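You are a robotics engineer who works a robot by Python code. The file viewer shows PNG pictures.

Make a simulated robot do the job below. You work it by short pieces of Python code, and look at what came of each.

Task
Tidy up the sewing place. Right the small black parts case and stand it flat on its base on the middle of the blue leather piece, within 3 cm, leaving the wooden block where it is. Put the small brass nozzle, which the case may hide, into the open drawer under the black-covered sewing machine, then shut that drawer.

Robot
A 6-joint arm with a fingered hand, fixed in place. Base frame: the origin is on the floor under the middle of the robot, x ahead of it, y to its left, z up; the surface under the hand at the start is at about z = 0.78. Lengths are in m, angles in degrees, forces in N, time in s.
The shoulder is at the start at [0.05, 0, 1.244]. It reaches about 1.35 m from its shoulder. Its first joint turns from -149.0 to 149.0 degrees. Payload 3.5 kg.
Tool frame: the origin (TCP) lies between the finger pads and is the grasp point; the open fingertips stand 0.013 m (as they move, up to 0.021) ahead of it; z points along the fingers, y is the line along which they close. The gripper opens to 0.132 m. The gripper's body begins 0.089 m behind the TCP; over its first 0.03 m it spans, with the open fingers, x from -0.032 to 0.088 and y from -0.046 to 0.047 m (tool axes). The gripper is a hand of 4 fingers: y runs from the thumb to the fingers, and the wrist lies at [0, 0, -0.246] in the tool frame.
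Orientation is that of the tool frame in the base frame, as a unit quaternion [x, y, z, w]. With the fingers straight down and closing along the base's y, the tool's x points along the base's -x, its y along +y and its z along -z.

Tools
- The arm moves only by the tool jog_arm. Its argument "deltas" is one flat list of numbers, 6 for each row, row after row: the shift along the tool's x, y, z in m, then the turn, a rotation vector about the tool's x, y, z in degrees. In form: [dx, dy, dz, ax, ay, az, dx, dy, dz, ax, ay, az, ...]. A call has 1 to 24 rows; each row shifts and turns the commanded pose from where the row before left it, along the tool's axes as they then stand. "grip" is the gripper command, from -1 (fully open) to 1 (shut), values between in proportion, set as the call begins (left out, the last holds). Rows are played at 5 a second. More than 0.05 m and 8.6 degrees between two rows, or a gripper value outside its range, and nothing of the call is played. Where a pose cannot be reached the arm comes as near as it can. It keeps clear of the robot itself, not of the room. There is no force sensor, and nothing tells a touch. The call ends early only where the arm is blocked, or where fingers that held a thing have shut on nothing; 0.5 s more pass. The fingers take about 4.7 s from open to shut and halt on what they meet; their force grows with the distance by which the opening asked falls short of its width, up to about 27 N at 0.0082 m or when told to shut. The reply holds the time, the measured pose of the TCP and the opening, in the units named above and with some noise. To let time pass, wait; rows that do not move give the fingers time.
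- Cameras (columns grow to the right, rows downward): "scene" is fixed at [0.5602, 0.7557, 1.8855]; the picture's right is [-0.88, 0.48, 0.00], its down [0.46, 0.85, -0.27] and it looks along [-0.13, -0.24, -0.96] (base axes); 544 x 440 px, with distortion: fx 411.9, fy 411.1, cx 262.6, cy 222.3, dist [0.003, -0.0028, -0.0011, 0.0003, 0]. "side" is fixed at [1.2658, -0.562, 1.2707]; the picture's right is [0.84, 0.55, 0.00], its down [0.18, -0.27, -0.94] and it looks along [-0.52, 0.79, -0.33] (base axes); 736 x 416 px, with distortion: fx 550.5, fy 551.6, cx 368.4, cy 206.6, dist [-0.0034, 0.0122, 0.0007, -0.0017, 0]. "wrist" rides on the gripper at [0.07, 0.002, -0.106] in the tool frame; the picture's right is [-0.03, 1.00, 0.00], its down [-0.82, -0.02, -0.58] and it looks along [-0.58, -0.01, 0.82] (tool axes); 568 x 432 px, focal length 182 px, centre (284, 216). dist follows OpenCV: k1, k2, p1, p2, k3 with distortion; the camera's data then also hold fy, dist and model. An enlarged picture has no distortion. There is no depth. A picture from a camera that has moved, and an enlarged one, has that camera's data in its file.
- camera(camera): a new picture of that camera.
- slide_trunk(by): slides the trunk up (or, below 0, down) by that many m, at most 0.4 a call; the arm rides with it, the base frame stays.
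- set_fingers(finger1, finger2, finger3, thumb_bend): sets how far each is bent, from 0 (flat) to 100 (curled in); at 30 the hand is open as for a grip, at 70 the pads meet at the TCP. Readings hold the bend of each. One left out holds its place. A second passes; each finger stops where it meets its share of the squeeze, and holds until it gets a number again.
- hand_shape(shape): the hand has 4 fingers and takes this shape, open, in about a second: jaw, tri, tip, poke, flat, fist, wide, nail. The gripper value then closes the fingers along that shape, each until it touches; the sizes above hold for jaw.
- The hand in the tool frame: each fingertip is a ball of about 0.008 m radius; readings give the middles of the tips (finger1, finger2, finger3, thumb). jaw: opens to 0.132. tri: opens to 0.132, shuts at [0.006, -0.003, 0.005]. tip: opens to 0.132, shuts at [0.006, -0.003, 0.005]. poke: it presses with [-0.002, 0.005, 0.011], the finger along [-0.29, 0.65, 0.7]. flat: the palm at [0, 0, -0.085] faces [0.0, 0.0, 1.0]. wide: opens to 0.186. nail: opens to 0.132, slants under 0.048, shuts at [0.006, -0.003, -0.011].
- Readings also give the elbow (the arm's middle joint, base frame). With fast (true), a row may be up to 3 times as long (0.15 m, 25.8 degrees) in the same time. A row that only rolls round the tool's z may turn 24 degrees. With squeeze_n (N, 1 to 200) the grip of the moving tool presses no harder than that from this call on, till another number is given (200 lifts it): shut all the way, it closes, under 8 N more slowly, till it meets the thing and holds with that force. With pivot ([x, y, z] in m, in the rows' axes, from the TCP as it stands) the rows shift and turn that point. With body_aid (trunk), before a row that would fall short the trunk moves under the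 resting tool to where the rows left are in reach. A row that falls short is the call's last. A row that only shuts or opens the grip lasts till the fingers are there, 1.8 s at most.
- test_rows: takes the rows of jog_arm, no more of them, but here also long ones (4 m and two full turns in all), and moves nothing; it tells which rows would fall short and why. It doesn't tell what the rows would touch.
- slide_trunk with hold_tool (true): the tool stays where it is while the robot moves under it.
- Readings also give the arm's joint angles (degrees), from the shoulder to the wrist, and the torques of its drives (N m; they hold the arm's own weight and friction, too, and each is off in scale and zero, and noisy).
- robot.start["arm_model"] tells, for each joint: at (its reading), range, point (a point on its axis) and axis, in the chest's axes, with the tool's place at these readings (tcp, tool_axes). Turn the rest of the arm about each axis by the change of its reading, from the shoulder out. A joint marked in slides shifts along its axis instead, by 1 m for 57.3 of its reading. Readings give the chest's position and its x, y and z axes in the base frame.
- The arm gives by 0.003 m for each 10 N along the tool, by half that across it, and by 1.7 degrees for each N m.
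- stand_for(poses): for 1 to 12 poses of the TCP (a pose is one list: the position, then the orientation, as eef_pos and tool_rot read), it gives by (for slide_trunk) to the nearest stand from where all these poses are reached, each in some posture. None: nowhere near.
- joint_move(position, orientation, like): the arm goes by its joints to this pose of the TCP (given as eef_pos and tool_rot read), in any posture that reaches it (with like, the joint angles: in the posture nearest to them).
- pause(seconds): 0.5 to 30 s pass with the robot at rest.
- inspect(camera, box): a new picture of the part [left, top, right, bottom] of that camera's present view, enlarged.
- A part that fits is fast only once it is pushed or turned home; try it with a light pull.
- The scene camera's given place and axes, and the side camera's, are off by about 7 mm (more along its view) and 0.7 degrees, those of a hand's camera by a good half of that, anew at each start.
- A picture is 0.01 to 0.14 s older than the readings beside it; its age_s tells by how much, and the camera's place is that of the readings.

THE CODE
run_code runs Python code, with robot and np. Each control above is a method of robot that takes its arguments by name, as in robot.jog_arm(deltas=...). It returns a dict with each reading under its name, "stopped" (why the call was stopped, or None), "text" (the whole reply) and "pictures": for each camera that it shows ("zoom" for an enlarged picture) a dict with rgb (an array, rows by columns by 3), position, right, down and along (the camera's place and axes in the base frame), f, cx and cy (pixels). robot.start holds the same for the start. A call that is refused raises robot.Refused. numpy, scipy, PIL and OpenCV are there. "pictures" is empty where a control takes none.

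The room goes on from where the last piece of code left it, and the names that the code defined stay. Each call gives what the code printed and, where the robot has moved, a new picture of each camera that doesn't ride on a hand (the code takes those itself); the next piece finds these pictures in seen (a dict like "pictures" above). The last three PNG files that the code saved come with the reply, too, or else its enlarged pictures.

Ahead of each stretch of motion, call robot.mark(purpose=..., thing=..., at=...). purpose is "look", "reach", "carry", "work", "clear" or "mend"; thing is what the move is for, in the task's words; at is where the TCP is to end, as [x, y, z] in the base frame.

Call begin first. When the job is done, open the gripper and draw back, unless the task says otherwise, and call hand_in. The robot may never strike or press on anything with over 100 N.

Request:
begin()

```text
The code runs in /workdir/runs/start0.
t: 0.0
eef_pos: [0.2744, 0.6095, 0.9978]
tool_rot: [0.0, 1.0, -0.001, 0.0]
finger_gap: 0.1319
shape: jaw
bend: [30.0, 30.0, 30.0, 30.0]
fingertips: [[0.0181, 0.0736, 0.0054], [-0.0176, 0.0741, 0.0041], [-0.0176, -0.0743, 0.0054], [0.0177, -0.0735, 0.0044]]
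joint angles: [-69.9, 0.0, 5.0, 4.8, 0.0, -90.0, -20.1]
joint torques: [-0.02, -0.06, -0.09, 0.41, 0.04, -0.03, 0.03]
elbow: [0.2397, 0.5138, 1.2455]
trunk travel left (down, up): [-0.909, 0.061]
chest position: [0.0001, 0.0002, 1.2441]
chest axes: [[1.0, 0.0, 0.0], [0.0, 1.0, 0.0], [0.0, 0.0, 1.0]]
at 0 s; pictures: scene, side
```

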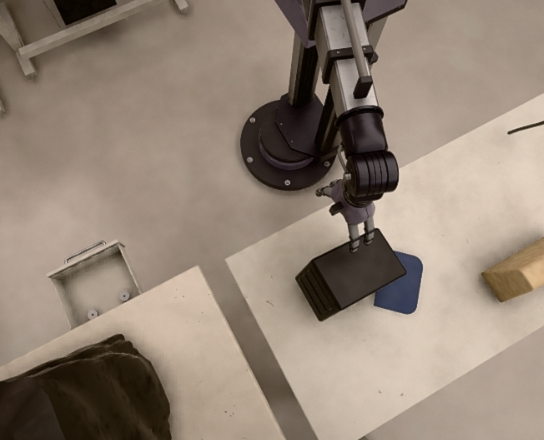

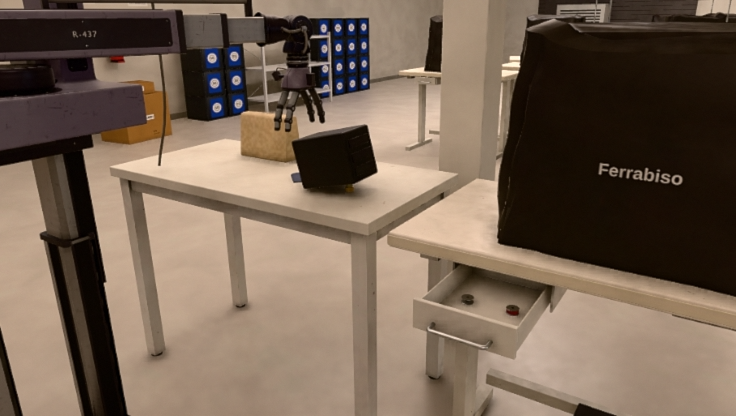

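```python
print(robot.start['text'])
print(robot.start['arm_model'])
for k,v in robot.start['pictures'].items():
    print(k,{a:b for a,b in v.items() if a!='rgb'})
from PIL import Image
def sv(p,n): Image.fromarray(p['rgb']).save(n)
r=robot.inspect(camera='scene',box=[280,200,440,340]); z1=r['pictures']['zoom']; sv(z1,'a.png')
print({a:b for a,b in z1.items() if a!='rgb'}, z1['rgb'].shape)
r=robot.inspect(camera='side',box=[270,105,400,215]); z2=r['pictures']['zoom']; sv(z2,'b.png')
print({a:b for a,b in z2.items() if a!='rgb'}, z2['rgb'].shape)
r=robot.camera(camera='wrist'); w0=r['pictures']['wrist']; sv(w0,'c.png')
print({a:b for a,b in w0.items() if a!='rgb'})
```

```text
t: 0.0
eef_pos: [0.2744, 0.6095, 0.9978]
tool_rot: [0.0, 1.0, -0.001, 0.0]
finger_gap: 0.1319
shape: jaw
bend: [30.0, 30.0, 30.0, 30.0]
fingertips: [[0.0181, 0.0736, 0.0054], [-0.0176, 0.0741, 0.0041], [-0.0176, -0.0743, 0.0054], [0.0177, -0.0735, 0.0044]]
joint angles: [-69.9, 0.0, 5.0, 4.8, 0.0, -90.0, -20.1]
joint torques: [-0.02, -0.06, -0.09, 0.41, 0.04, -0.03, 0.03]
elbow: [0.2397, 0.5138, 1.2455]
trunk travel left (down, up): [-0.909, 0.061]
chest position: [0.0001, 0.0002, 1.2441]
chest axes: [[1.0, 0.0, 0.0], [0.0, 1.0, 0.0], [0.0, 0.0, 1.0]]
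{'at': [-69.9, 0.0, 4.96, 4.76, 0.0, -90.0, -20.1], 'range': [[-147.0, 147.0], [0.0, 0.0], [0.0, 18.0], [0.0, 18.0], [-164.0, 164.0], [-115.0, 115.0], [-172.0, 172.0]], 'point': [[0.05, 0.0, -0.11], [0.05, 0.0, 0.0], [0.2035, 0.4194, 0.0], [0.2389, 0.5163, 0.0], [0.2389, 0.5163, 0.0], [0.2732, 0.6102, 0.0], [0.2733, 0.6102, -0.065]], 'axis': [[0.0, 0.0, -1.0], [0.0, 0.0, 0.0], [0.3436, 0.9391, 0.0], [0.3436, 0.9391, 0.0], [0.3436, 0.9391, 0.0], [0.9391, -0.3436, 0.0001], [0.0, -0.0001, -1.0]], 'slides': [False, False, True, True, False, False, False], 'tcp': [0.2733, 0.6102, -0.2463], 'tool_axes': [[-1.0, 0.0, 0.0], [0.0, 1.0, -0.0001], [0.0, -0.0001, -1.0]]}
scene {'position': array([0.5602, 0.7557, 1.8855]), 'right': array([-0.8777,  0.4792,  0.    ]), 'down': array([ 0.4614,  0.8451, -0.2699]), 'along': array([-0.1293, -0.2369, -0.9629]), 'f': 411.9, 'cx': 262.6, 'cy': 222.3, 'fy': 411.1, 'dist': array([ 0.003 , -0.0028, -0.0011,  0.0003,  0.    ]), 'model': 'radial', 'age_s': 0.038}
wrist {'position': array([0.2042, 0.6113, 1.1014]), 'right': array([2.590e-02, 9.997e-01, 7.000e-04]), 'down': array([ 0.816 , -0.0215,  0.5776]), 'along': array([ 0.5774, -0.0144, -0.8163]), 'f': 182.2, 'cx': 284.0, 'cy': 216.0, 'age_s': 0.037}
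side {'position': array([ 1.2658, -0.562 ,  1.2707]), 'right': array([0.8375, 0.5464, 0.    ]), 'down': array([ 0.1793, -0.2748, -0.9446]), 'along': array([-0.5161,  0.7912, -0.3281]), 'f': 550.5, 'cx': 368.4, 'cy': 206.6, 'fy': 551.6, 'dist': array([-0.0034,  0.0122,  0.0007, -0.0017,  0.    ]), 'model': 'radial', 'age_s': 0.035}
{'position': array([0.5602, 0.7557, 1.8855]), 'right': array([-0.8777,  0.4792,  0.    ]), 'down': array([ 0.4614,  0.8451, -0.2699]), 'along': array([-0.1293, -0.2369, -0.9629]), 'f': 1296.2, 'cx': -34.6, 'cy': 70.2, 'age_s': 0.038} (442, 544, 3)
{'position': array([ 1.2658, -0.562 ,  1.2707]), 'right': array([0.8375, 0.5464, 0.    ]), 'down': array([ 0.1793, -0.2748, -0.9446]), 'along': array([-0.5161,  0.7912, -0.3281]), 'f': 2084.1, 'cx': 494.1, 'cy': 384.1, 'age_s': 0.035} (416, 736, 3)
{'position': array([0.2042, 0.6113, 1.1014]), 'right': array([2.590e-02, 9.997e-01, 7.000e-04]), 'down': array([ 0.816 , -0.0215,  0.5776]), 'along': array([ 0.5774, -0.0144, -0.8163]), 'f': 182.2, 'cx': 284.0, 'cy': 216.0, 'age_s': 0.037}
at 0 s; pictures: a.png, b.png, c.png
```

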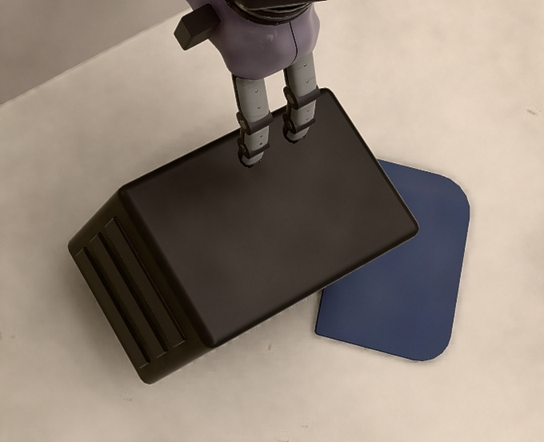

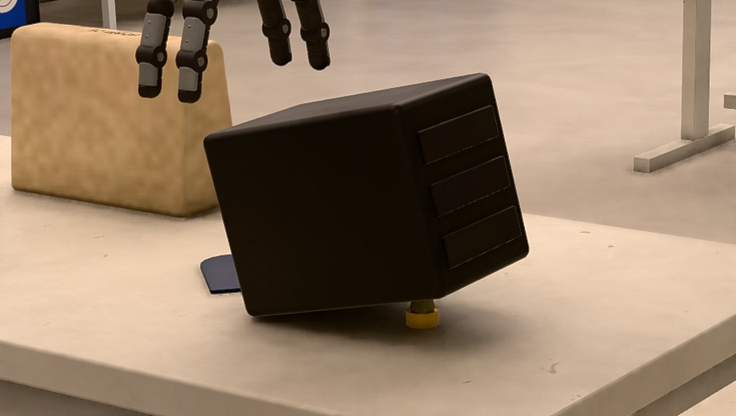

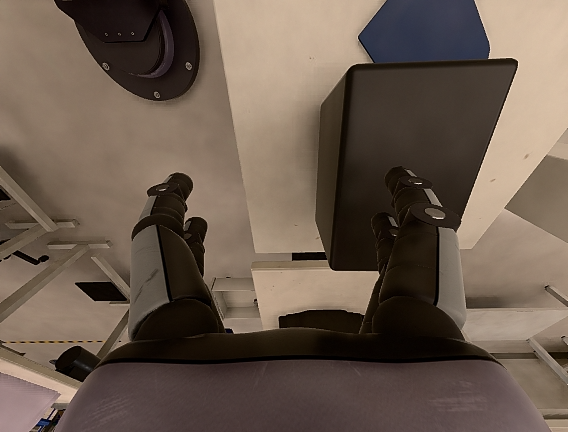

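```python
def insp(cam,box,n=None):
    p=robot.inspect(camera=cam,box=box)['pictures']['zoom']
    if n: sv(p,n)
    return p
zn=insp('side',[325,170,375,205],'a.png')
zd=insp('side',[395,245,585,375],'b.png')
zd2=insp('scene',[30,225,170,345],'c.png')
for p in (zn,zd,zd2): print(p['f'],p['cx'],p['cy'],p['rgb'].shape)
```

```text
6566.5 587.0 435.2 (416, 736, 3)
1764.5 -22.7 -123.1 (416, 736, 3)
1510.6 868.5 -10.2 (442, 544, 3)
at 0 s; pictures: a.png, b.png, c.png
```

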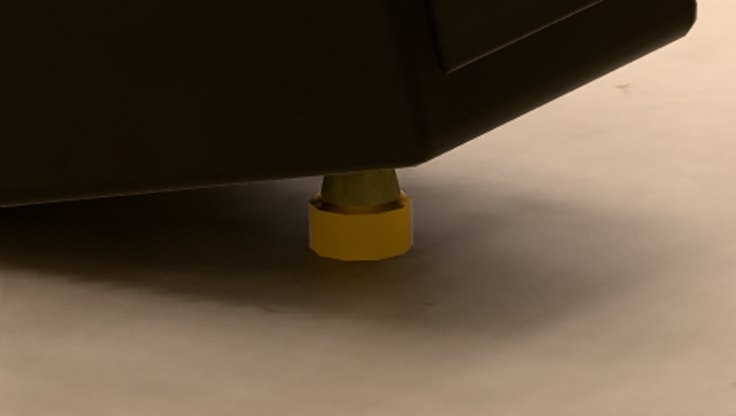

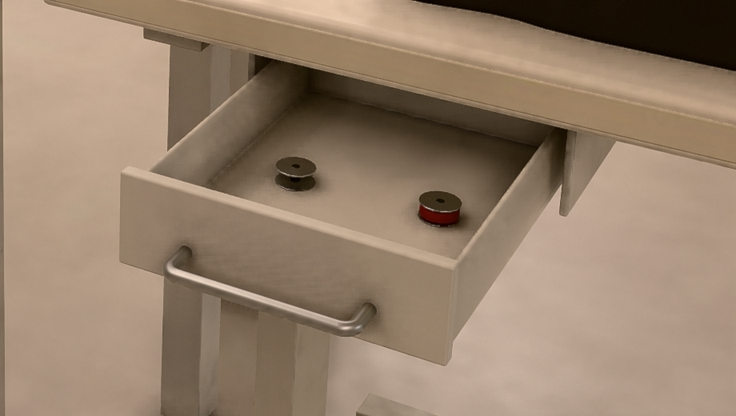

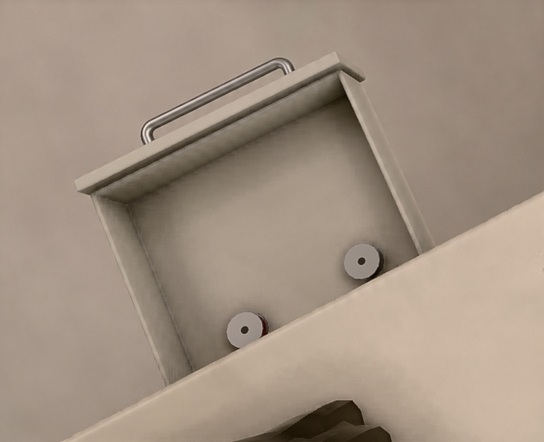

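```python
import cv2
from scipy.spatial.transform import Rotation as R
from scipy.optimize import least_squares
np.set_printoptions(precision=4,suppress=True,linewidth=160)
def ray(p,u,v):
    if 'dist' in p:
        K=np.array([[p['f'],0,p['cx']],[0,p.get('fy',p['f']),p['cy']],[0,0,1]])
        x,y=cv2.undistortPoints(np.array([[[u,v]]],float),K,np.array(p['dist'],float))[0,0]
    else: x,y=(u-p['cx'])/p['f'],(v-p['cy'])/p['f']
    d=x*np.array(p['right'])+y*np.array(p['down'])+np.array(p['along'])
    return np.array(p['position'],float),d/np.linalg.norm(d)
def onz(p,u,v,z):
    o,d=ray(p,u,v); return o+d*(z-o[2])/d[2]
def tri(*obs):
    A=np.zeros((3,3));b=np.zeros(3);rs=[ray(*o) for o in obs]
    for o,d in rs:
        M=np.eye(3)-np.outer(d,d);A+=M;b+=M@o
    X=np.linalg.solve(A,b)
    return X,np.array([np.linalg.norm(np.cross(X-o,d)) for o,d in rs])
def proj(p,X):
    d=np.array(X)-p['position'];z=d@p['along']
    return np.stack([p['cx']+p['f']*(d@p['right'])/z,p['cy']+p.get('fy',p['f'])*(d@p['down'])/z],-1)
S0=robot.start['pictures']['scene'];D0=robot.start['pictures']['side']
print('case top near-back', tri((z1,329,87),(z2,204,138),(w0,349,64)))
print('case top near-front', tri((z1,119,189),(z2,396,105),(w0,332,270)))
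print('case top far-front', tri((z1,212,349),(z2,489,73)))
print('case top far-back', tri((z1,420,231),(w0,518,58)))
print('case bot near-front', tri((z1,67,247),(z2,440,298)))
print('case bot far-front', tri((z1,147,385),(z2,529,254)))
print('case bot near-back', tri((z2,249,317),(w0,320,104)))
print('table corner', tri((S0,225,259),(D0,368,224)))
print('table corner2', tri((S0,197,265),(D0,388,234)))
print('drawer front L', tri((zd2,335,52),(zd,121,172)))
print('drawer front R', tri((zd2,76,181),(zd,453,266)))
print('bobbin1', tri((zd2,361,261),(zd,295,166)))
print('bobbin2', tri((zd2,245,330),(zd,440,200)))
print('handle ends', tri((zd2,284,62),(zd,171,271)), tri((zd2,146,128),(zd,349,329)))
def up(p,n,s=2,g=0.5):
    im=(255*(p['rgb']/255.)**g).astype(np.uint8)
    Image.fromarray(im).resize((im.shape[1]*s,im.shape[0]*s),Image.LANCZOS).save(n)
up(z1,'a.png');up(z2,'b.png');up(w0,'c.png')
```

```text
case top near-back (array([0.1908, 0.6641, 0.9154]), array([0.0015, 0.002 , 0.0011]))
case top near-front (array([0.3816, 0.6616, 0.9633]), array([0.0018, 0.0003, 0.0017]))
case top far-front (array([0.382 , 0.7876, 0.9668]), array([0.0011, 0.0011]))
case top far-back (array([0.191 , 0.7908, 0.9178]), array([0.0003, 0.0003]))
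case bot near-front (array([0.4163, 0.6662, 0.8204]), array([0.0001, 0.0001]))
case bot far-front (array([0.4156, 0.7923, 0.8249]), array([0., 0.]))
case bot near-back (array([0.2278, 0.6672, 0.7728]), array([0.0012, 0.0012]))
table corner (array([0.5529, 0.5254, 0.7729]), array([0.002, 0.002]))
table corner2 (array([0.627 , 0.5024, 0.7697]), array([0.0011, 0.0011]))
drawer front L (array([0.7989, 0.316 , 0.7297]), array([0.002, 0.002]))
drawer front R (array([1.0127, 0.3158, 0.7333]), array([0.0024, 0.0024]))
bobbin1 (array([0.8565, 0.4637, 0.6838]), array([0.0012, 0.0012]))
bobbin2 (array([0.9566, 0.4697, 0.6854]), array([0.0015, 0.0015]))
handle ends (array([0.8482, 0.2888, 0.6888]), array([0.0034, 0.0034])) (array([0.965 , 0.2864, 0.691 ]), array([0.0025, 0.0025]))
at 0 s; pictures: a.png, b.png, c.png
```

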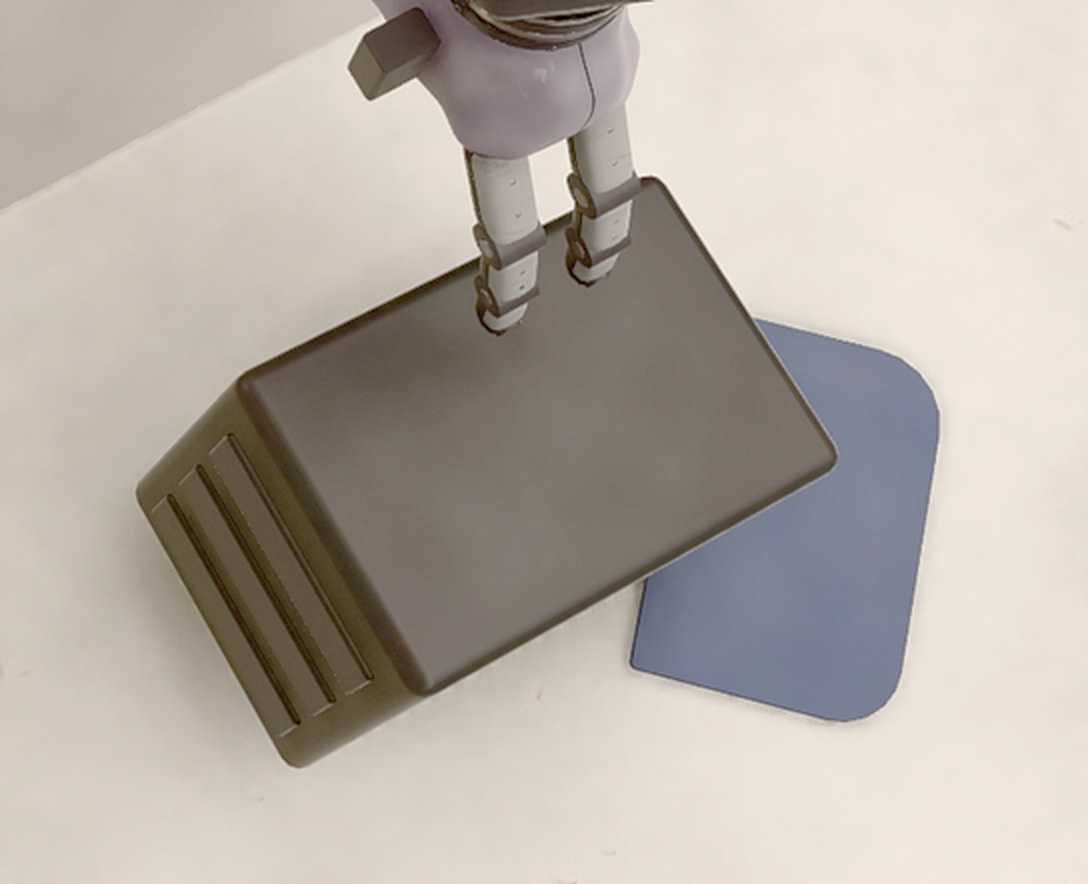

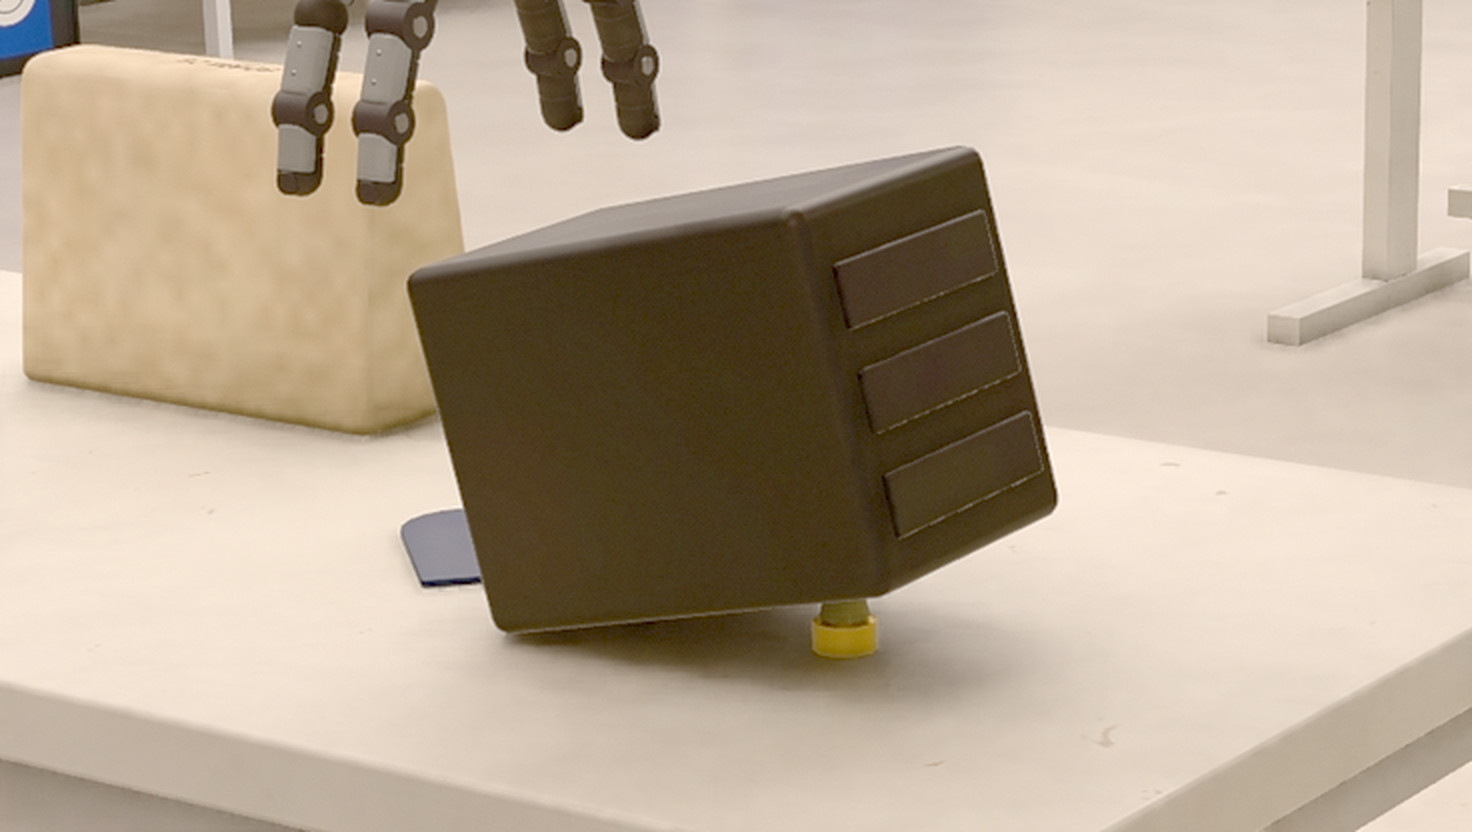

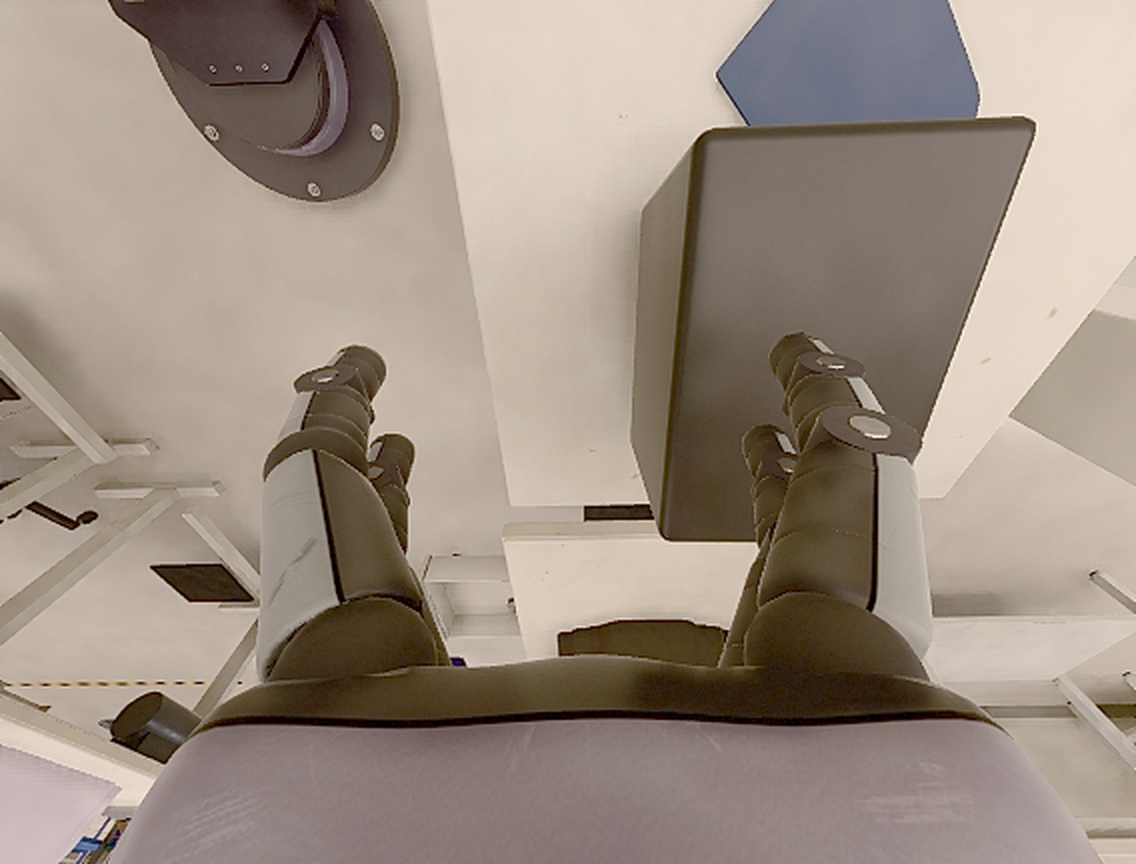

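```python
st=robot.start
def tips(r):
    Rm=R.from_quat(r['tool_rot']).as_matrix()
    return np.array(r['eef_pos'])+np.array(r['fingertips'])@Rm.T
T=tips(st);print(T)
print('z2',proj(z2,T)*2);print('z1',proj(z1,T)*2);print('w',proj(w0,T)*2)
for z in (0.772,0.776,0.78,0.784):
    print(z)
    print(' leather corner scene',onz(z1,316,333,z),'wrist',onz(w0,358.5,37.5,z))
    print(' edge pts',[onz(z1,u/2,v/2,z)[:2] for u,v in [(757,319),(880,350),(938,440),(902,670),(830,719),(646,581)]])
    print(' nozzle',onz(zn,360,245,z))
zs=insp('side',[260,70,340,140]);up(zs,'a.png')
zt=insp('scene',[310,180,400,260]);up(zt,'b.png')
print(proj(zs,T)*2,proj(zt,T)*2)
zb=insp('scene',[230,85,350,205]);up(zb,'c.png')
print(proj(zb,np.array([[0,0,0.],[0,0,0.02]]))*2)
```

```text
[[0.2563 0.6831 0.9923]
 [0.292  0.6836 0.9936]
 [0.292  0.5352 0.9925]
 [0.2567 0.536  0.9935]]
z2 [[557.311   89.4513]
 [631.925   94.8124]
 [372.1996 159.8551]
 [297.9055 146.3718]]
z1 [[586.7823 252.1291]
 [502.5769 299.9681]
 [286.0328 -48.7943]
 [370.339  -91.4394]]
w [[793.2809 363.9187]
 [765.081  452.6359]
 [376.5598 458.9675]
 [342.2244 377.581 ]]
0.772
 leather corner scene [0.2613 0.8258 0.772 ] wrist [0.1538 0.7103 0.772 ]
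 edge pts [array([0.1322, 0.7263]), array([0.0928, 0.7635]), array([0.0931, 0.8083]), array([0.1622, 0.8818]), array([0.2002, 0.884 ]), array([0.2368, 0.7987])]
 nozzle [0.3534 0.7319 0.772 ]
0.776
 leather corner scene [0.2624 0.8255 0.776 ] wrist [0.1544 0.7091 0.776 ]
 edge pts [array([0.1338, 0.7264]), array([0.0945, 0.7635]), array([0.0948, 0.8081]), array([0.1637, 0.8813]), array([0.2015, 0.8836]), array([0.2379, 0.7985])]
 nozzle [0.3607 0.7215 0.776 ]
0.78
 leather corner scene [0.2635 0.8253 0.78  ] wrist [0.155  0.7079 0.78  ]
 edge pts [array([0.1353, 0.7265]), array([0.0961, 0.7634]), array([0.0965, 0.8079]), array([0.1651, 0.8809]), array([0.2028, 0.8831]), array([0.2391, 0.7984])]
 nozzle [0.368  0.7111 0.78  ]
0.784
 leather corner scene [0.2645 0.825  0.784 ] wrist [0.1556 0.7067 0.784 ]
 edge pts [array([0.1368, 0.7266]), array([0.0978, 0.7634]), array([0.0982, 0.8077]), array([0.1665, 0.8804]), array([0.2041, 0.8827]), array([0.2402, 0.7982])]
 nozzle [0.3753 0.7007 0.784 ]
[[871.7532 555.8417]
 [988.8888 564.258 ]
 [581.1494 666.3677]
 [464.5161 645.2004]] [[674.5895 661.6613]
 [527.2787 745.3518]
 [148.4519 135.2194]
 [295.9389  60.6152]]
[[532.3021 441.5479]
 [534.0881 428.2095]]
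at 0 s; pictures: a.png, b.png, c.png
```

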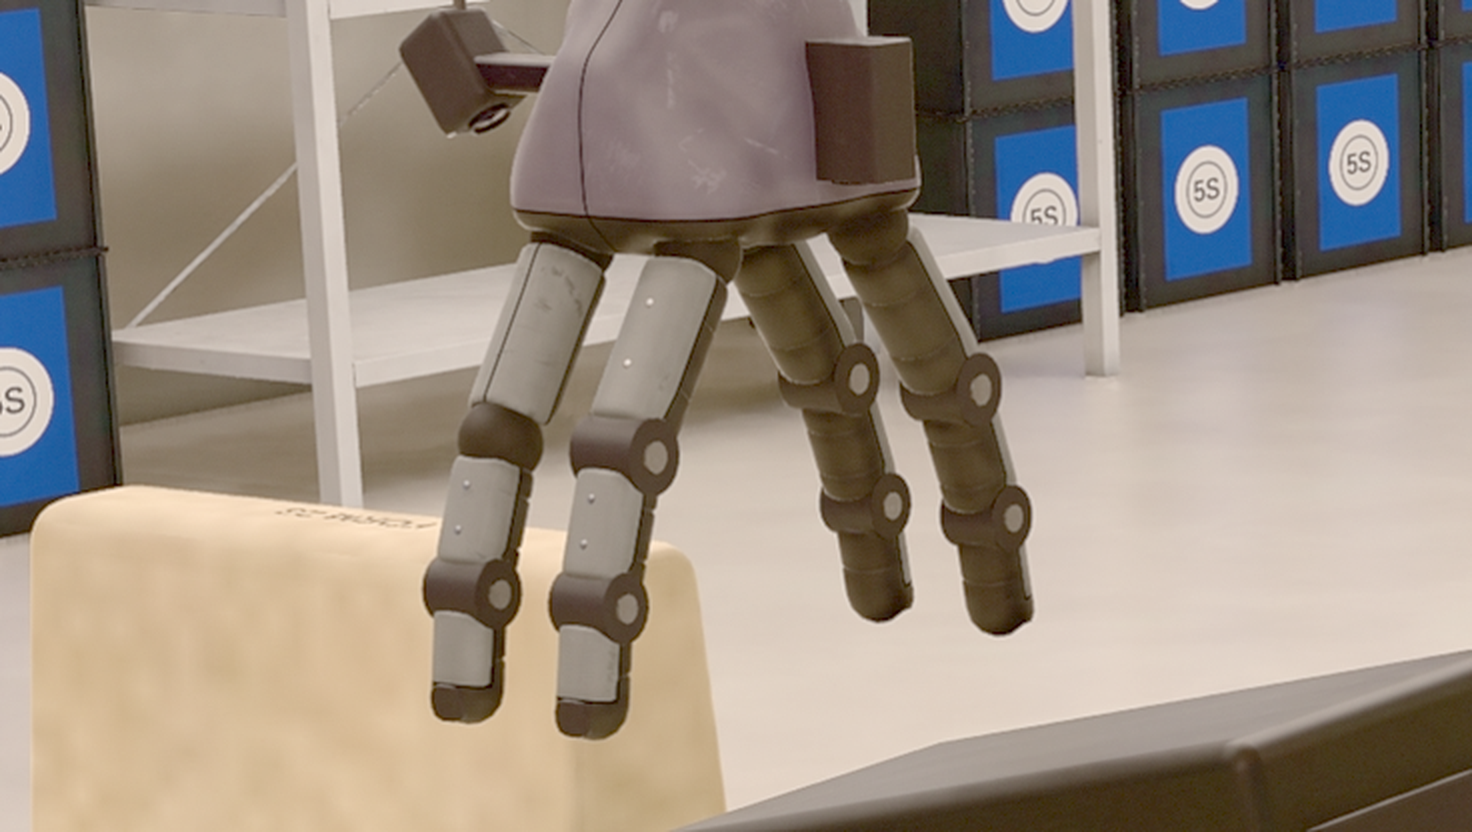

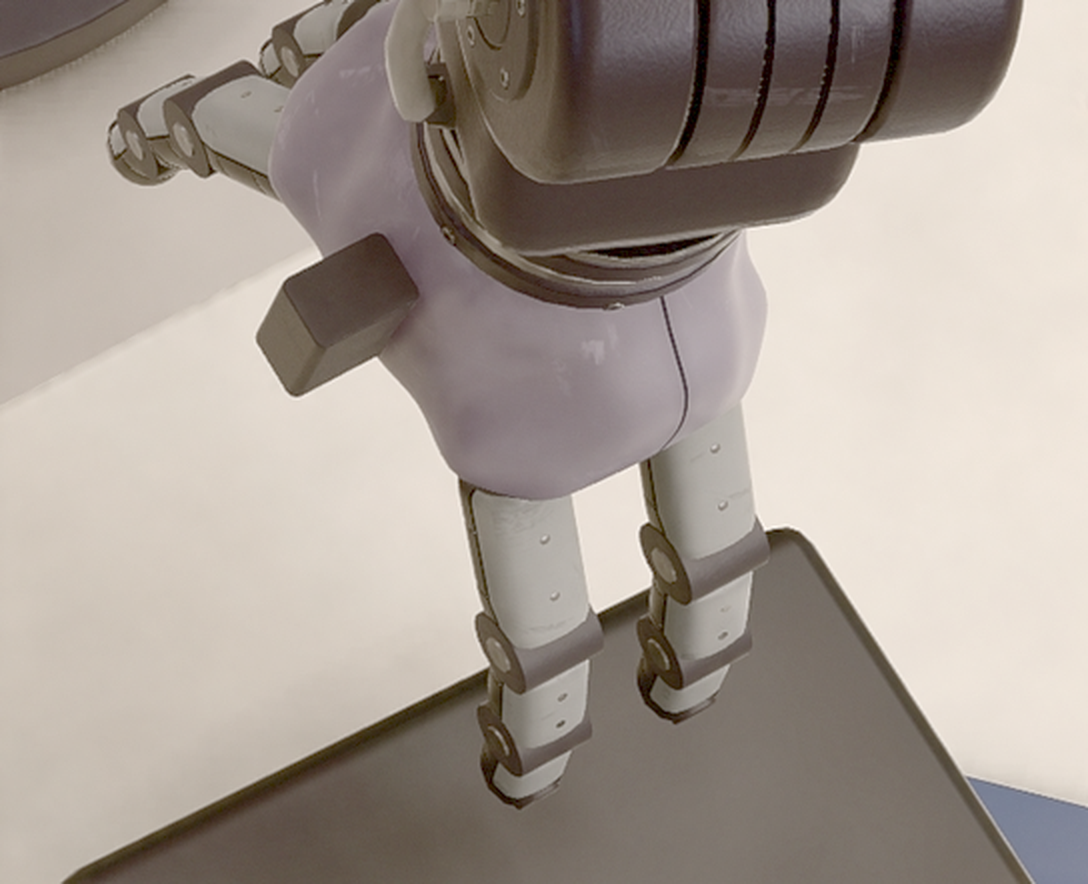

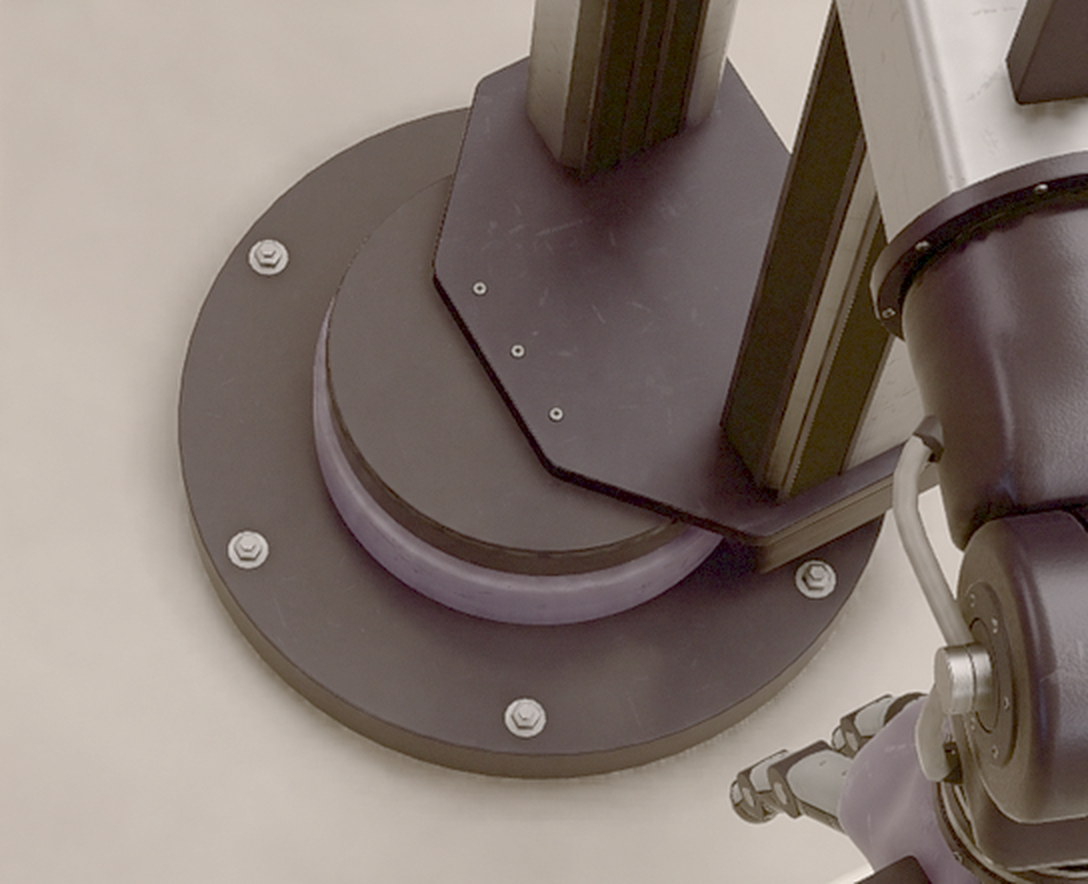

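```python
def contour(p,thr,seed,excl=()):
    g=cv2.GaussianBlur(p['rgb'].astype(np.float32),(0,0),0.7)
    G=cv2.resize(g,None,fx=4,fy=4,interpolation=cv2.INTER_CUBIC)
    m=((G[...,0]<thr)&(G[...,2]-G[...,0]<10)).astype(np.uint8)
    n,l=cv2.connectedComponents(m);m=(l==l[seed[1]*4,seed[0]*4]).astype(np.uint8)
    c=max(cv2.findContours(m,cv2.RETR_EXTERNAL,cv2.CHAIN_APPROX_NONE)[0],key=len)[:,0].astype(float)
    c=(c+0.5)/4-0.5
    for l_,t,r_,b in excl:
        c=c[~((c[:,0]>l_)&(c[:,0]<r_)&(c[:,1]>t)&(c[:,1]<b))]
    return c
c1=contour(z1,125,(250,230),[(0,-5,544,84),(160,0,324,145),(372,150,420,228),(315,235,420,296)])[::40]
c2=contour(z2,95,(330,210),[(245,290,450,420),(190,250,250,300),(440,292,600,420),(190,190,240,230)])[::40]
c3=contour(w0,120,(420,120),[(-5,150,312,440),(365,155,600,440),(-5,274,600,440),(368,50,495,70)])[::30]
print(len(c1),len(c2),len(c3))
def corr(p,x,name):
    i={'scene':0,'side':6,'wrist':12}[name];q=dict(p)
    B=np.stack([p['right'],p['down'],p['along']],1).astype(float)
    U,_,Vt=np.linalg.svd(B);B=U@Vt
    B2=B@R.from_rotvec(x[i:i+3]).as_matrix()
    q['position']=np.array(p['position'])+B@x[i+3:i+6]
    q['right'],q['down'],q['along']=B2.T
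    return q
def rays(p,c):
    d=np.outer((c[:,0]-p['cx'])/p['f'],p['right'])+np.outer((c[:,1]-p['cy'])/p['f'],p['down'])+p['along']
    return d/np.linalg.norm(d,axis=1)[:,None]
import itertools
SG=np.array(list(itertools.product([-1,1],repeat=3)),float)
from scipy.spatial import ConvexHull
def silres(p,c,C,Rb,h,rr):
    V=C+(SG*(h-rr))@Rb.T; uv=proj(p,V); zz=(V-p['position'])@p['along']
    H=ConvexHull(uv).vertices; a=uv[H];b=uv[np.roll(H,-1)];za=zz[H];zb_=zz[np.roll(H,-1)]
    e=b-a; w=c[:,None]-a[None]; t=np.clip((w*e).sum(-1)/(e*e).sum(-1),0,1)
    dist=np.linalg.norm(w-t[...,None]*e,axis=-1); k=dist.argmin(1); ii=np.arange(len(c))
    inside=((e[None,:,0]*w[...,1]-e[None,:,1]*w[...,0])>0).all(1)
    zk=1/((1-t[ii,k])/za[k]+t[ii,k]/zb_[k])
    return np.where(inside,-1,1)*dist[ii,k]*zk/p['f']-rr
def rres(p,u,v,X):
    o,d=ray(p,u,v); return np.cross(X-o,d)
known=[(zs,'side',878/2,590/2,T[0]),(zs,'side',500,301.5,T[1]),(zs,'side',296,354,T[2]),(zs,'side',233,345.5,T[3]),
(zt,'scene',339,342.5,T[0]),(zt,'scene',260,385,T[1]),(zt,'scene',71.5,76,T[2])]
tc1=insp('scene',[180,240,250,297]);up(tc1,'a.png')
tc2=insp('side',[345,160,495,250]);up(tc2,'b.png')
tc3=insp('wrist',[200,220,340,325]);up(tc3,'c.png')
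```

```text
93 97 78
at 0 s; pictures: a.png, b.png, c.png
```

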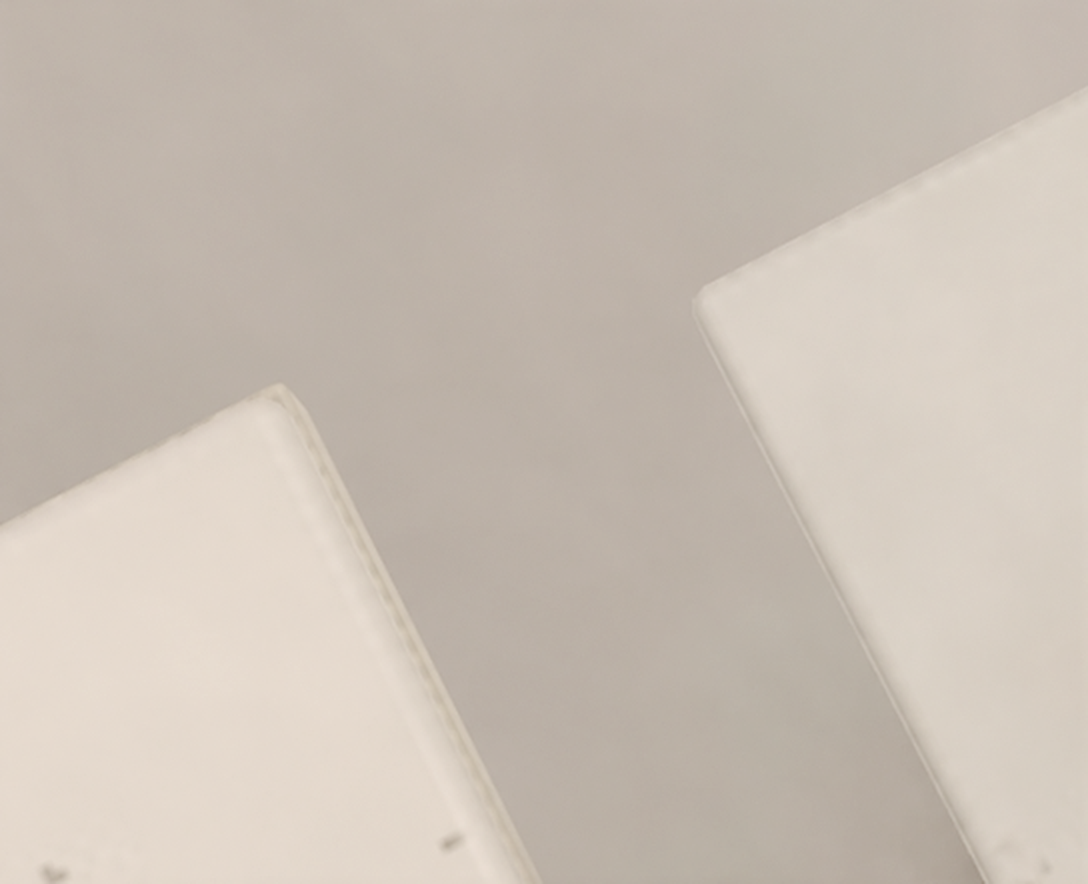

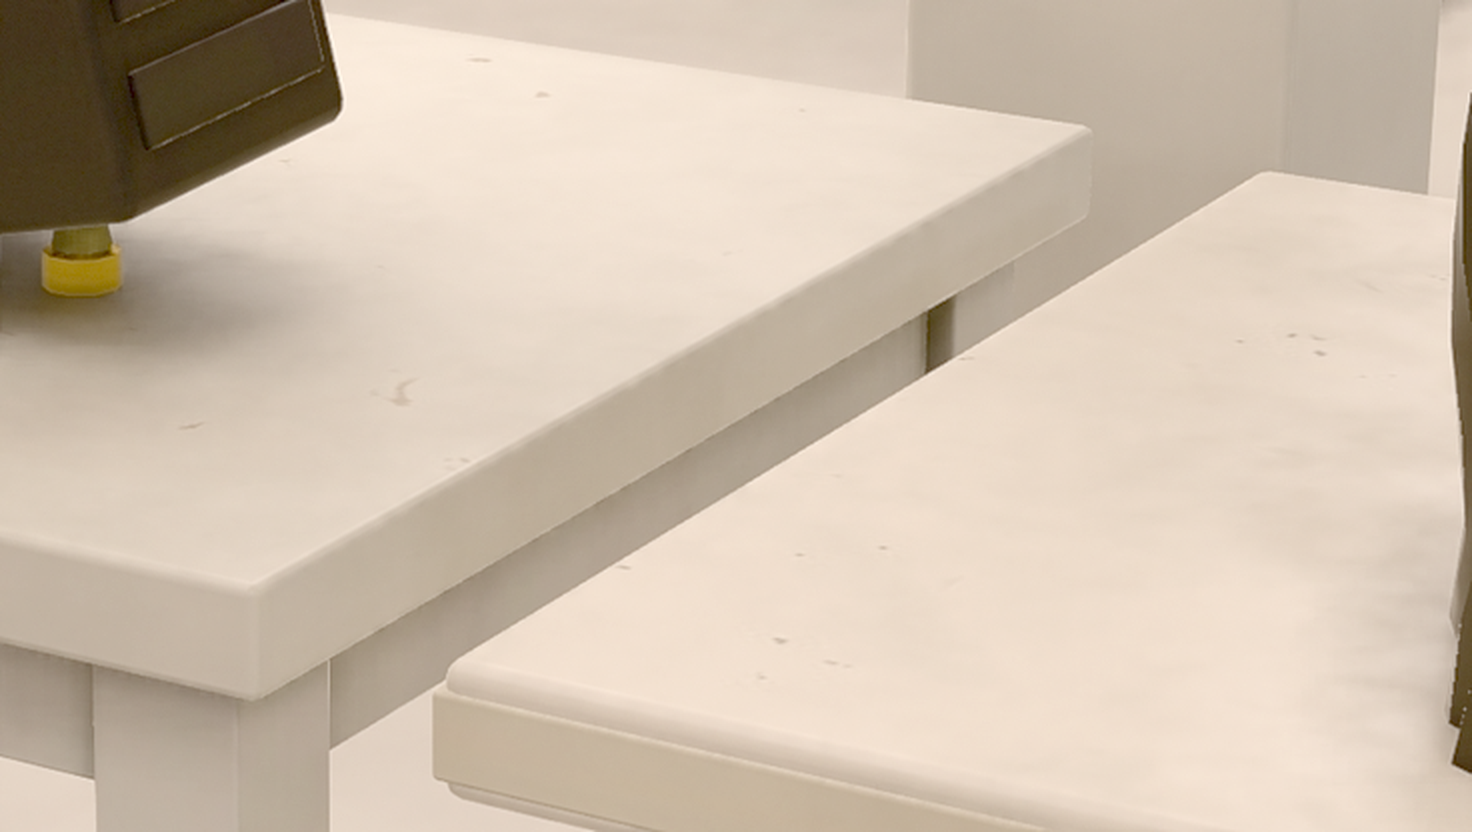

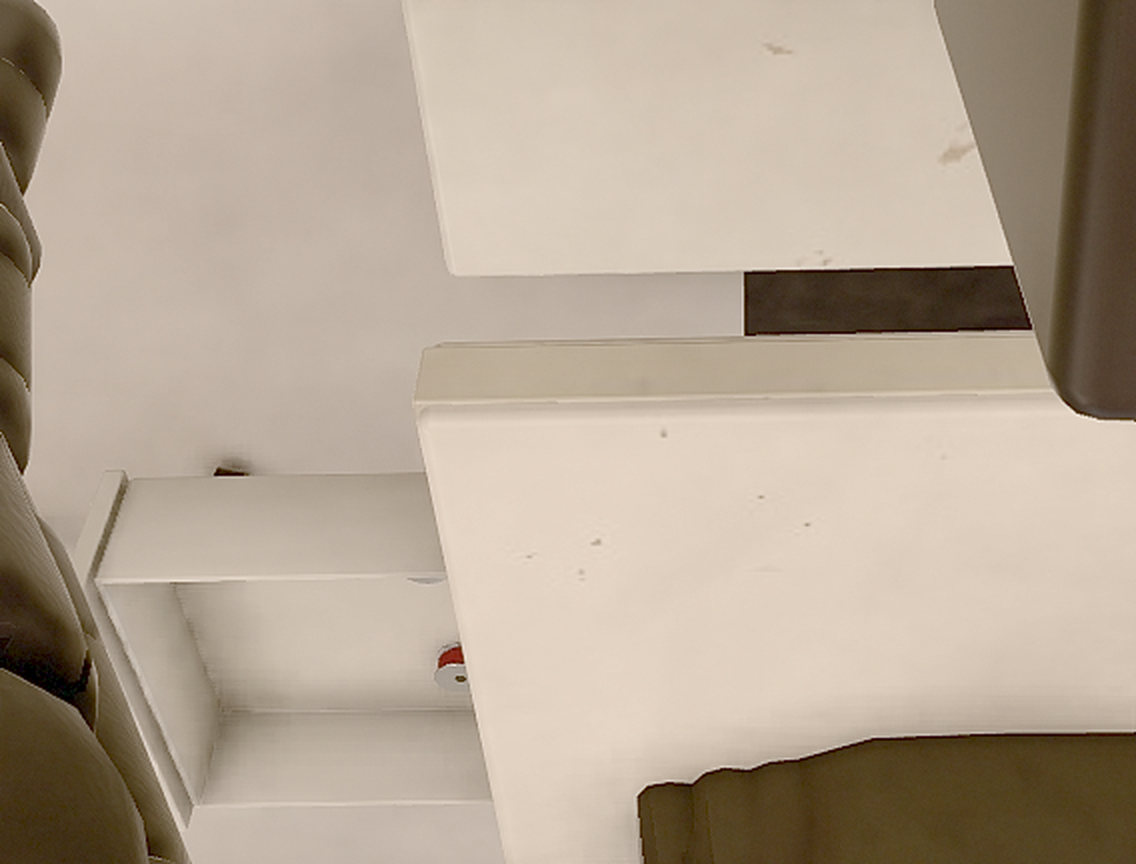

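```python
pts={ # name: (obs, group)
'm1':([(tc2,'side',191/2,426/2),(tc3,'wrist',777/2,48/2),(tc1,'scene',1045/2,868/2)][:2],'t1'),
'm2':([(tc2,'side',624/2,567/2),(tc3,'wrist',663/2,433/2),(tc1,'scene',451/2,842/2)],'t2'),
'm3':([(tc2,'side',780/2,640/2),(tc3,'wrist',596/2,542/2),(tc1,'scene',52/2,873/2)],'t2'),
'm4':([(tc2,'side',799/2,555/2),(tc3,'wrist',761/2,497/2)],'t2'),
'm5':([(tc2,'side',883/2,547/2),(tc3,'wrist',807/2,524/2)],'t2'),
'm6':([(tc2,'side',542/2,94/2),(S0,'scene',379.5,392.5)],'t1'),
'm7':([(tc2,'side',479/2,60/2),(S0,'scene',402,394),(w0,'wrist',493,180)],'t1'),
'c2':([(tc2,'side',433/2,691/2),(tc3,'wrist',414/2,403/2),(tc1,'scene',279/2,383/2)],None),
'bob2':([(zd2,'scene',245,330),(zd,'side',440,200),(tc3,'wrist',461/2,679/2)],'b'),
'bob1':([(zd2,'scene',361,261),(zd,'side',295,166)],'b'),
'bo1':([(zb,'scene',134,128),(w0,'wrist',105.5,66.5)],'bo'),
'bo2':([(zb,'scene',124,274.5),(w0,'wrist',157,94.5)],'bo'),
'bo3':([(zb,'scene',262.5,358.5),(w0,'wrist',188.5,66)],'bo'),
}
def boxp(x):
    return x[18:21],R.from_euler('ZYX',x[21:24]).as_matrix(),x[24:27],x[27]
def solvepts(x):
    return {k:tri(*[(corr(p,x,n),u,v) for p,n,u,v in o]) for k,(o,g) in pts.items()}
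def F(x):
    r=[x[0:3]/0.009,x[3:6]/0.006,x[6:9]/0.009,x[9:12]/0.006,x[12:15]/0.005,x[15:18]/0.003]
    for p,n,u,v,X in known: r.append(rres(corr(p,x,n),u,v,X)/0.0015)
    P=solvepts(x);G={}
    for k,(o,g) in pts.items():
        for p,n,u,v in o:
            r.append(rres(corr(p,x,n),u,v,P[k][0])/(0.0005+0.7*np.linalg.norm(P[k][0]-p['position'])/p['f']))
        if g: G.setdefault(g,[]).append(P[k][0][2])
    C,Rb,h,rr=boxp(x)
    G['t1'].append((C+(SG*(h-rr))@Rb.T)[:,2].min()-rr)
    for g,z in G.items(): r.append((np.array(z)-np.mean(z))/(0.004 if g=='bo' else 0.001))
    for p,n,c in ((z1,'scene',c1),(z2,'side',c2),(w0,'wrist',c3)):
        r.append(silres(corr(p,x,n),c,C,Rb,h,rr)/0.0015)
    return np.concatenate(r)
x0=np.r_[np.zeros(18),0.303,0.727,0.875,0,-0.248,0,0.1,0.065,0.075,0.005]
s=least_squares(F,x0,loss='soft_l1',x_scale=0.01);X=s.x
print(s.cost,X[:18]);C,Rb,h,rr=boxp(X);print(C,np.degrees(X[21:24]),2*h,rr)
print(C+(SG*h)@Rb.T)
for k,v in solvepts(X).items():print(k,v)
for p,n,c in ((z1,'scene',c1),(z2,'side',c2),(w0,'wrist',c3)): print(n,np.percentile(silres(corr(p,X,n),c,C,Rb,h,rr),[0,10,50,90,100]))
print([np.linalg.norm(rres(corr(p,X,n),u,v,Q)).round(4) for p,n,u,v,Q in known])
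```

```text
898.6370327717126 [ 0.0003 -0.0047 -0.0044  0.1626 -0.005   0.9081  0.0573  0.0106  0.0558 -0.1698 -0.2374  1.5007 -0.0007 -0.0005  0.0012  0.0033  0.0147  0.1327]
[0.2942 0.6139 0.9991] [  1.4989 -11.3204   0.7257] [0.004  0.0025 0.0011] 0.0005679001471750978
[[0.2924 0.6126 0.9981]
 [0.2922 0.6126 0.9992]
 [0.2923 0.6151 0.9982]
 [0.2921 0.6151 0.9993]
 [0.2963 0.6127 0.9989]
 [0.2961 0.6127 1.    ]
 [0.2962 0.6153 0.9989]
 [0.296  0.6152 1.0001]]
m1 (array([0.2965, 0.6128, 0.9974]), array([0.0002, 0.0002]))
m2 (array([0.2988, 0.6121, 0.9973]), array([0.0001, 0.0002, 0.0001]))
m3 (array([0.2996, 0.6117, 0.9973]), array([0.0001, 0.0001, 0.0001]))
m4 (array([0.2992, 0.6126, 0.9973]), array([0.0001, 0.0001]))
m5 (array([0.2994, 0.6129, 0.9973]), array([0.0001, 0.0001]))
m6 (array([0.2953, 0.6177, 0.9976]), array([0.0001, 0.0001]))
m7 (array([0.2949, 0.6179, 0.9975]), array([0.0002, 0.0003, 0.0004]))
c2 (array([0.2987, 0.6109, 0.9972]), array([0.0001, 0.0002, 0.0001]))
bob2 (array([0.3029, 0.6105, 0.9961]), array([0.0003, 0.0002, 0.0002]))
bob1 (array([0.3017, 0.6103, 0.9963]), array([0.0002, 0.0002]))
bo1 (array([0.2915, 0.6009, 0.9865]), array([0.0001, 0.0001]))
bo2 (array([0.2931, 0.6035, 0.9864]), array([0.0001, 0.0001]))
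bo3 (array([0.2917, 0.6062, 0.9865]), array([0.0001, 0.0001]))
scene [-0.0005 -0.0005 -0.0001  0.0004  0.0008]
side [-0.0006 -0.0004 -0.0001  0.0007  0.0008]
wrist [-0.0005 -0.0004 -0.0001  0.0001  0.0044]
[np.float64(0.0126), np.float64(0.0397), np.float64(0.0536), np.float64(0.0789), np.float64(0.0783), np.float64(0.0706), np.float64(0.0722)]
at 0 s; pictures: none, as the robot has not moved
```

```python
def F2(x):
    r=F(x); n=18+3*len(known); o=r[n:]
    return np.r_[r[:n],np.sign(o)*np.sqrt(4*np.log1p(o*o/4))]
s=least_squares(F2,x0,x_scale=0.01);X=s.x
print(s.cost,X[:18]);C,Rb,h,rr=boxp(X);print(C,np.degrees(X[21:24]),2*h,rr)
print(C+(SG*h)@Rb.T)
for k,v in solvepts(X).items():print(k,v)
for p,n,c in ((z1,'scene',c1),(z2,'side',c2),(w0,'wrist',c3)): print(n,np.percentile(silres(corr(p,X,n),c,C,Rb,h,rr),[0,10,50,90,100]))
print([np.linalg.norm(rres(corr(p,X,n),u,v,Q)).round(4) for p,n,u,v,Q in known])
```

```text
1292.810739532689 [ 0.0093 -0.0029 -0.0086  0.0056  0.0063  0.0141  0.0029  0.002   0.0178 -0.0096 -0.0031  0.01   -0.0012  0.0045 -0.007  -0.0091 -0.0033 -0.0101]
[0.2841 0.7243 0.8702] [ -1.9203 -14.4993   1.2816] [0.2316 0.1282 0.1399] -0.0011960601914212732
[[0.1879 0.665  0.7721]
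 [0.1528 0.6631 0.9076]
 [0.1915 0.7931 0.7749]
 [0.1564 0.7912 0.9103]
 [0.4119 0.6575 0.8301]
 [0.3768 0.6555 0.9655]
 [0.4155 0.7856 0.8329]
 [0.3804 0.7837 0.9683]]
m1 (array([0.4567, 0.6266, 0.7798]), array([0.0026, 0.0026]))
m2 (array([0.6249, 0.5889, 0.7802]), array([0.001 , 0.0007, 0.0003]))
m3 (array([0.6868, 0.5619, 0.7806]), array([0.0004, 0.0001, 0.0005]))
m4 (array([0.6616, 0.6233, 0.7799]), array([0.0001, 0.0001]))
m5 (array([0.6786, 0.6406, 0.7798]), array([0.0002, 0.0002]))
m6 (array([0.3621, 1.0028, 0.7812]), array([0.002, 0.002]))
m7 (array([0.3322, 1.0151, 0.7874]), array([0.0013, 0.0213, 0.0217]))
c2 (array([0.6166, 0.5018, 0.7724]), array([0.0005, 0.0007, 0.0003]))
bob2 (array([0.9447, 0.4716, 0.6863]), array([0.0007, 0.0022, 0.0027]))
bob1 (array([0.8449, 0.4641, 0.6853]), array([0.0007, 0.0007]))
bo1 (array([ 0.1073, -0.1884,  0.0649]), array([0.0012, 0.0012]))
bo2 (array([ 0.2147, -0.0122,  0.0496]), array([0.0008, 0.0008]))
bo3 (array([0.112 , 0.1762, 0.0521]), array([0.0002, 0.0002]))
scene [-0.03   -0.0021  0.0049  0.0584  0.0791]
side [-0.0308 -0.0029  0.0005  0.0856  0.1207]
wrist [-0.0257 -0.0166 -0.0001  0.0174  0.5554]
[np.float64(0.001), np.float64(0.0017), np.float64(0.001), np.float64(0.0008), np.float64(0.0002), np.float64(0.0013), np.float64(0.0013)]
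at 0 s; pictures: none, as the robot has not moved
```

```python
def draw(p,c,n,s=2):
    im=cv2.resize(p['rgb'],None,fx=s,fy=s,interpolation=cv2.INTER_CUBIC)
    for u,v in c: cv2.circle(im,(int((u+.5)*s),int((v+.5)*s)),2,(255,0,0),-1)
    Image.fromarray(im).save(n)
print(z1['rgb'][230,250],z1['rgb'][400,50],z1['rgb'][250,450],z2['rgb'][210,330],z2['rgb'][50,400],w0['rgb'][120,420],w0['rgb'][120,280])
draw(z1,c1,'a.png');draw(z2,c2,'b.png');draw(w0,c3,'c.png')
print([np.percentile(silres(p,c,*boxp(x0)),[0,10,50,90,100]) for p,c in ((z1,c1),(z2,c2),(w0,c3))])
```

```text
[61 53 46] [183 167 149] [67 71 94] [19 12  3] [188 165 150] [64 54 45] [169 148 125]
[array([-0.0028, -0.0021,  0.0085,  0.0624,  0.0843]), array([-0.0165, -0.0143, -0.0006,  0.1155,  0.1508]), array([-0.0047, -0.0019,  0.0075,  0.0403,  0.5201])]
at 0 s; pictures: a.png, b.png, c.png
```

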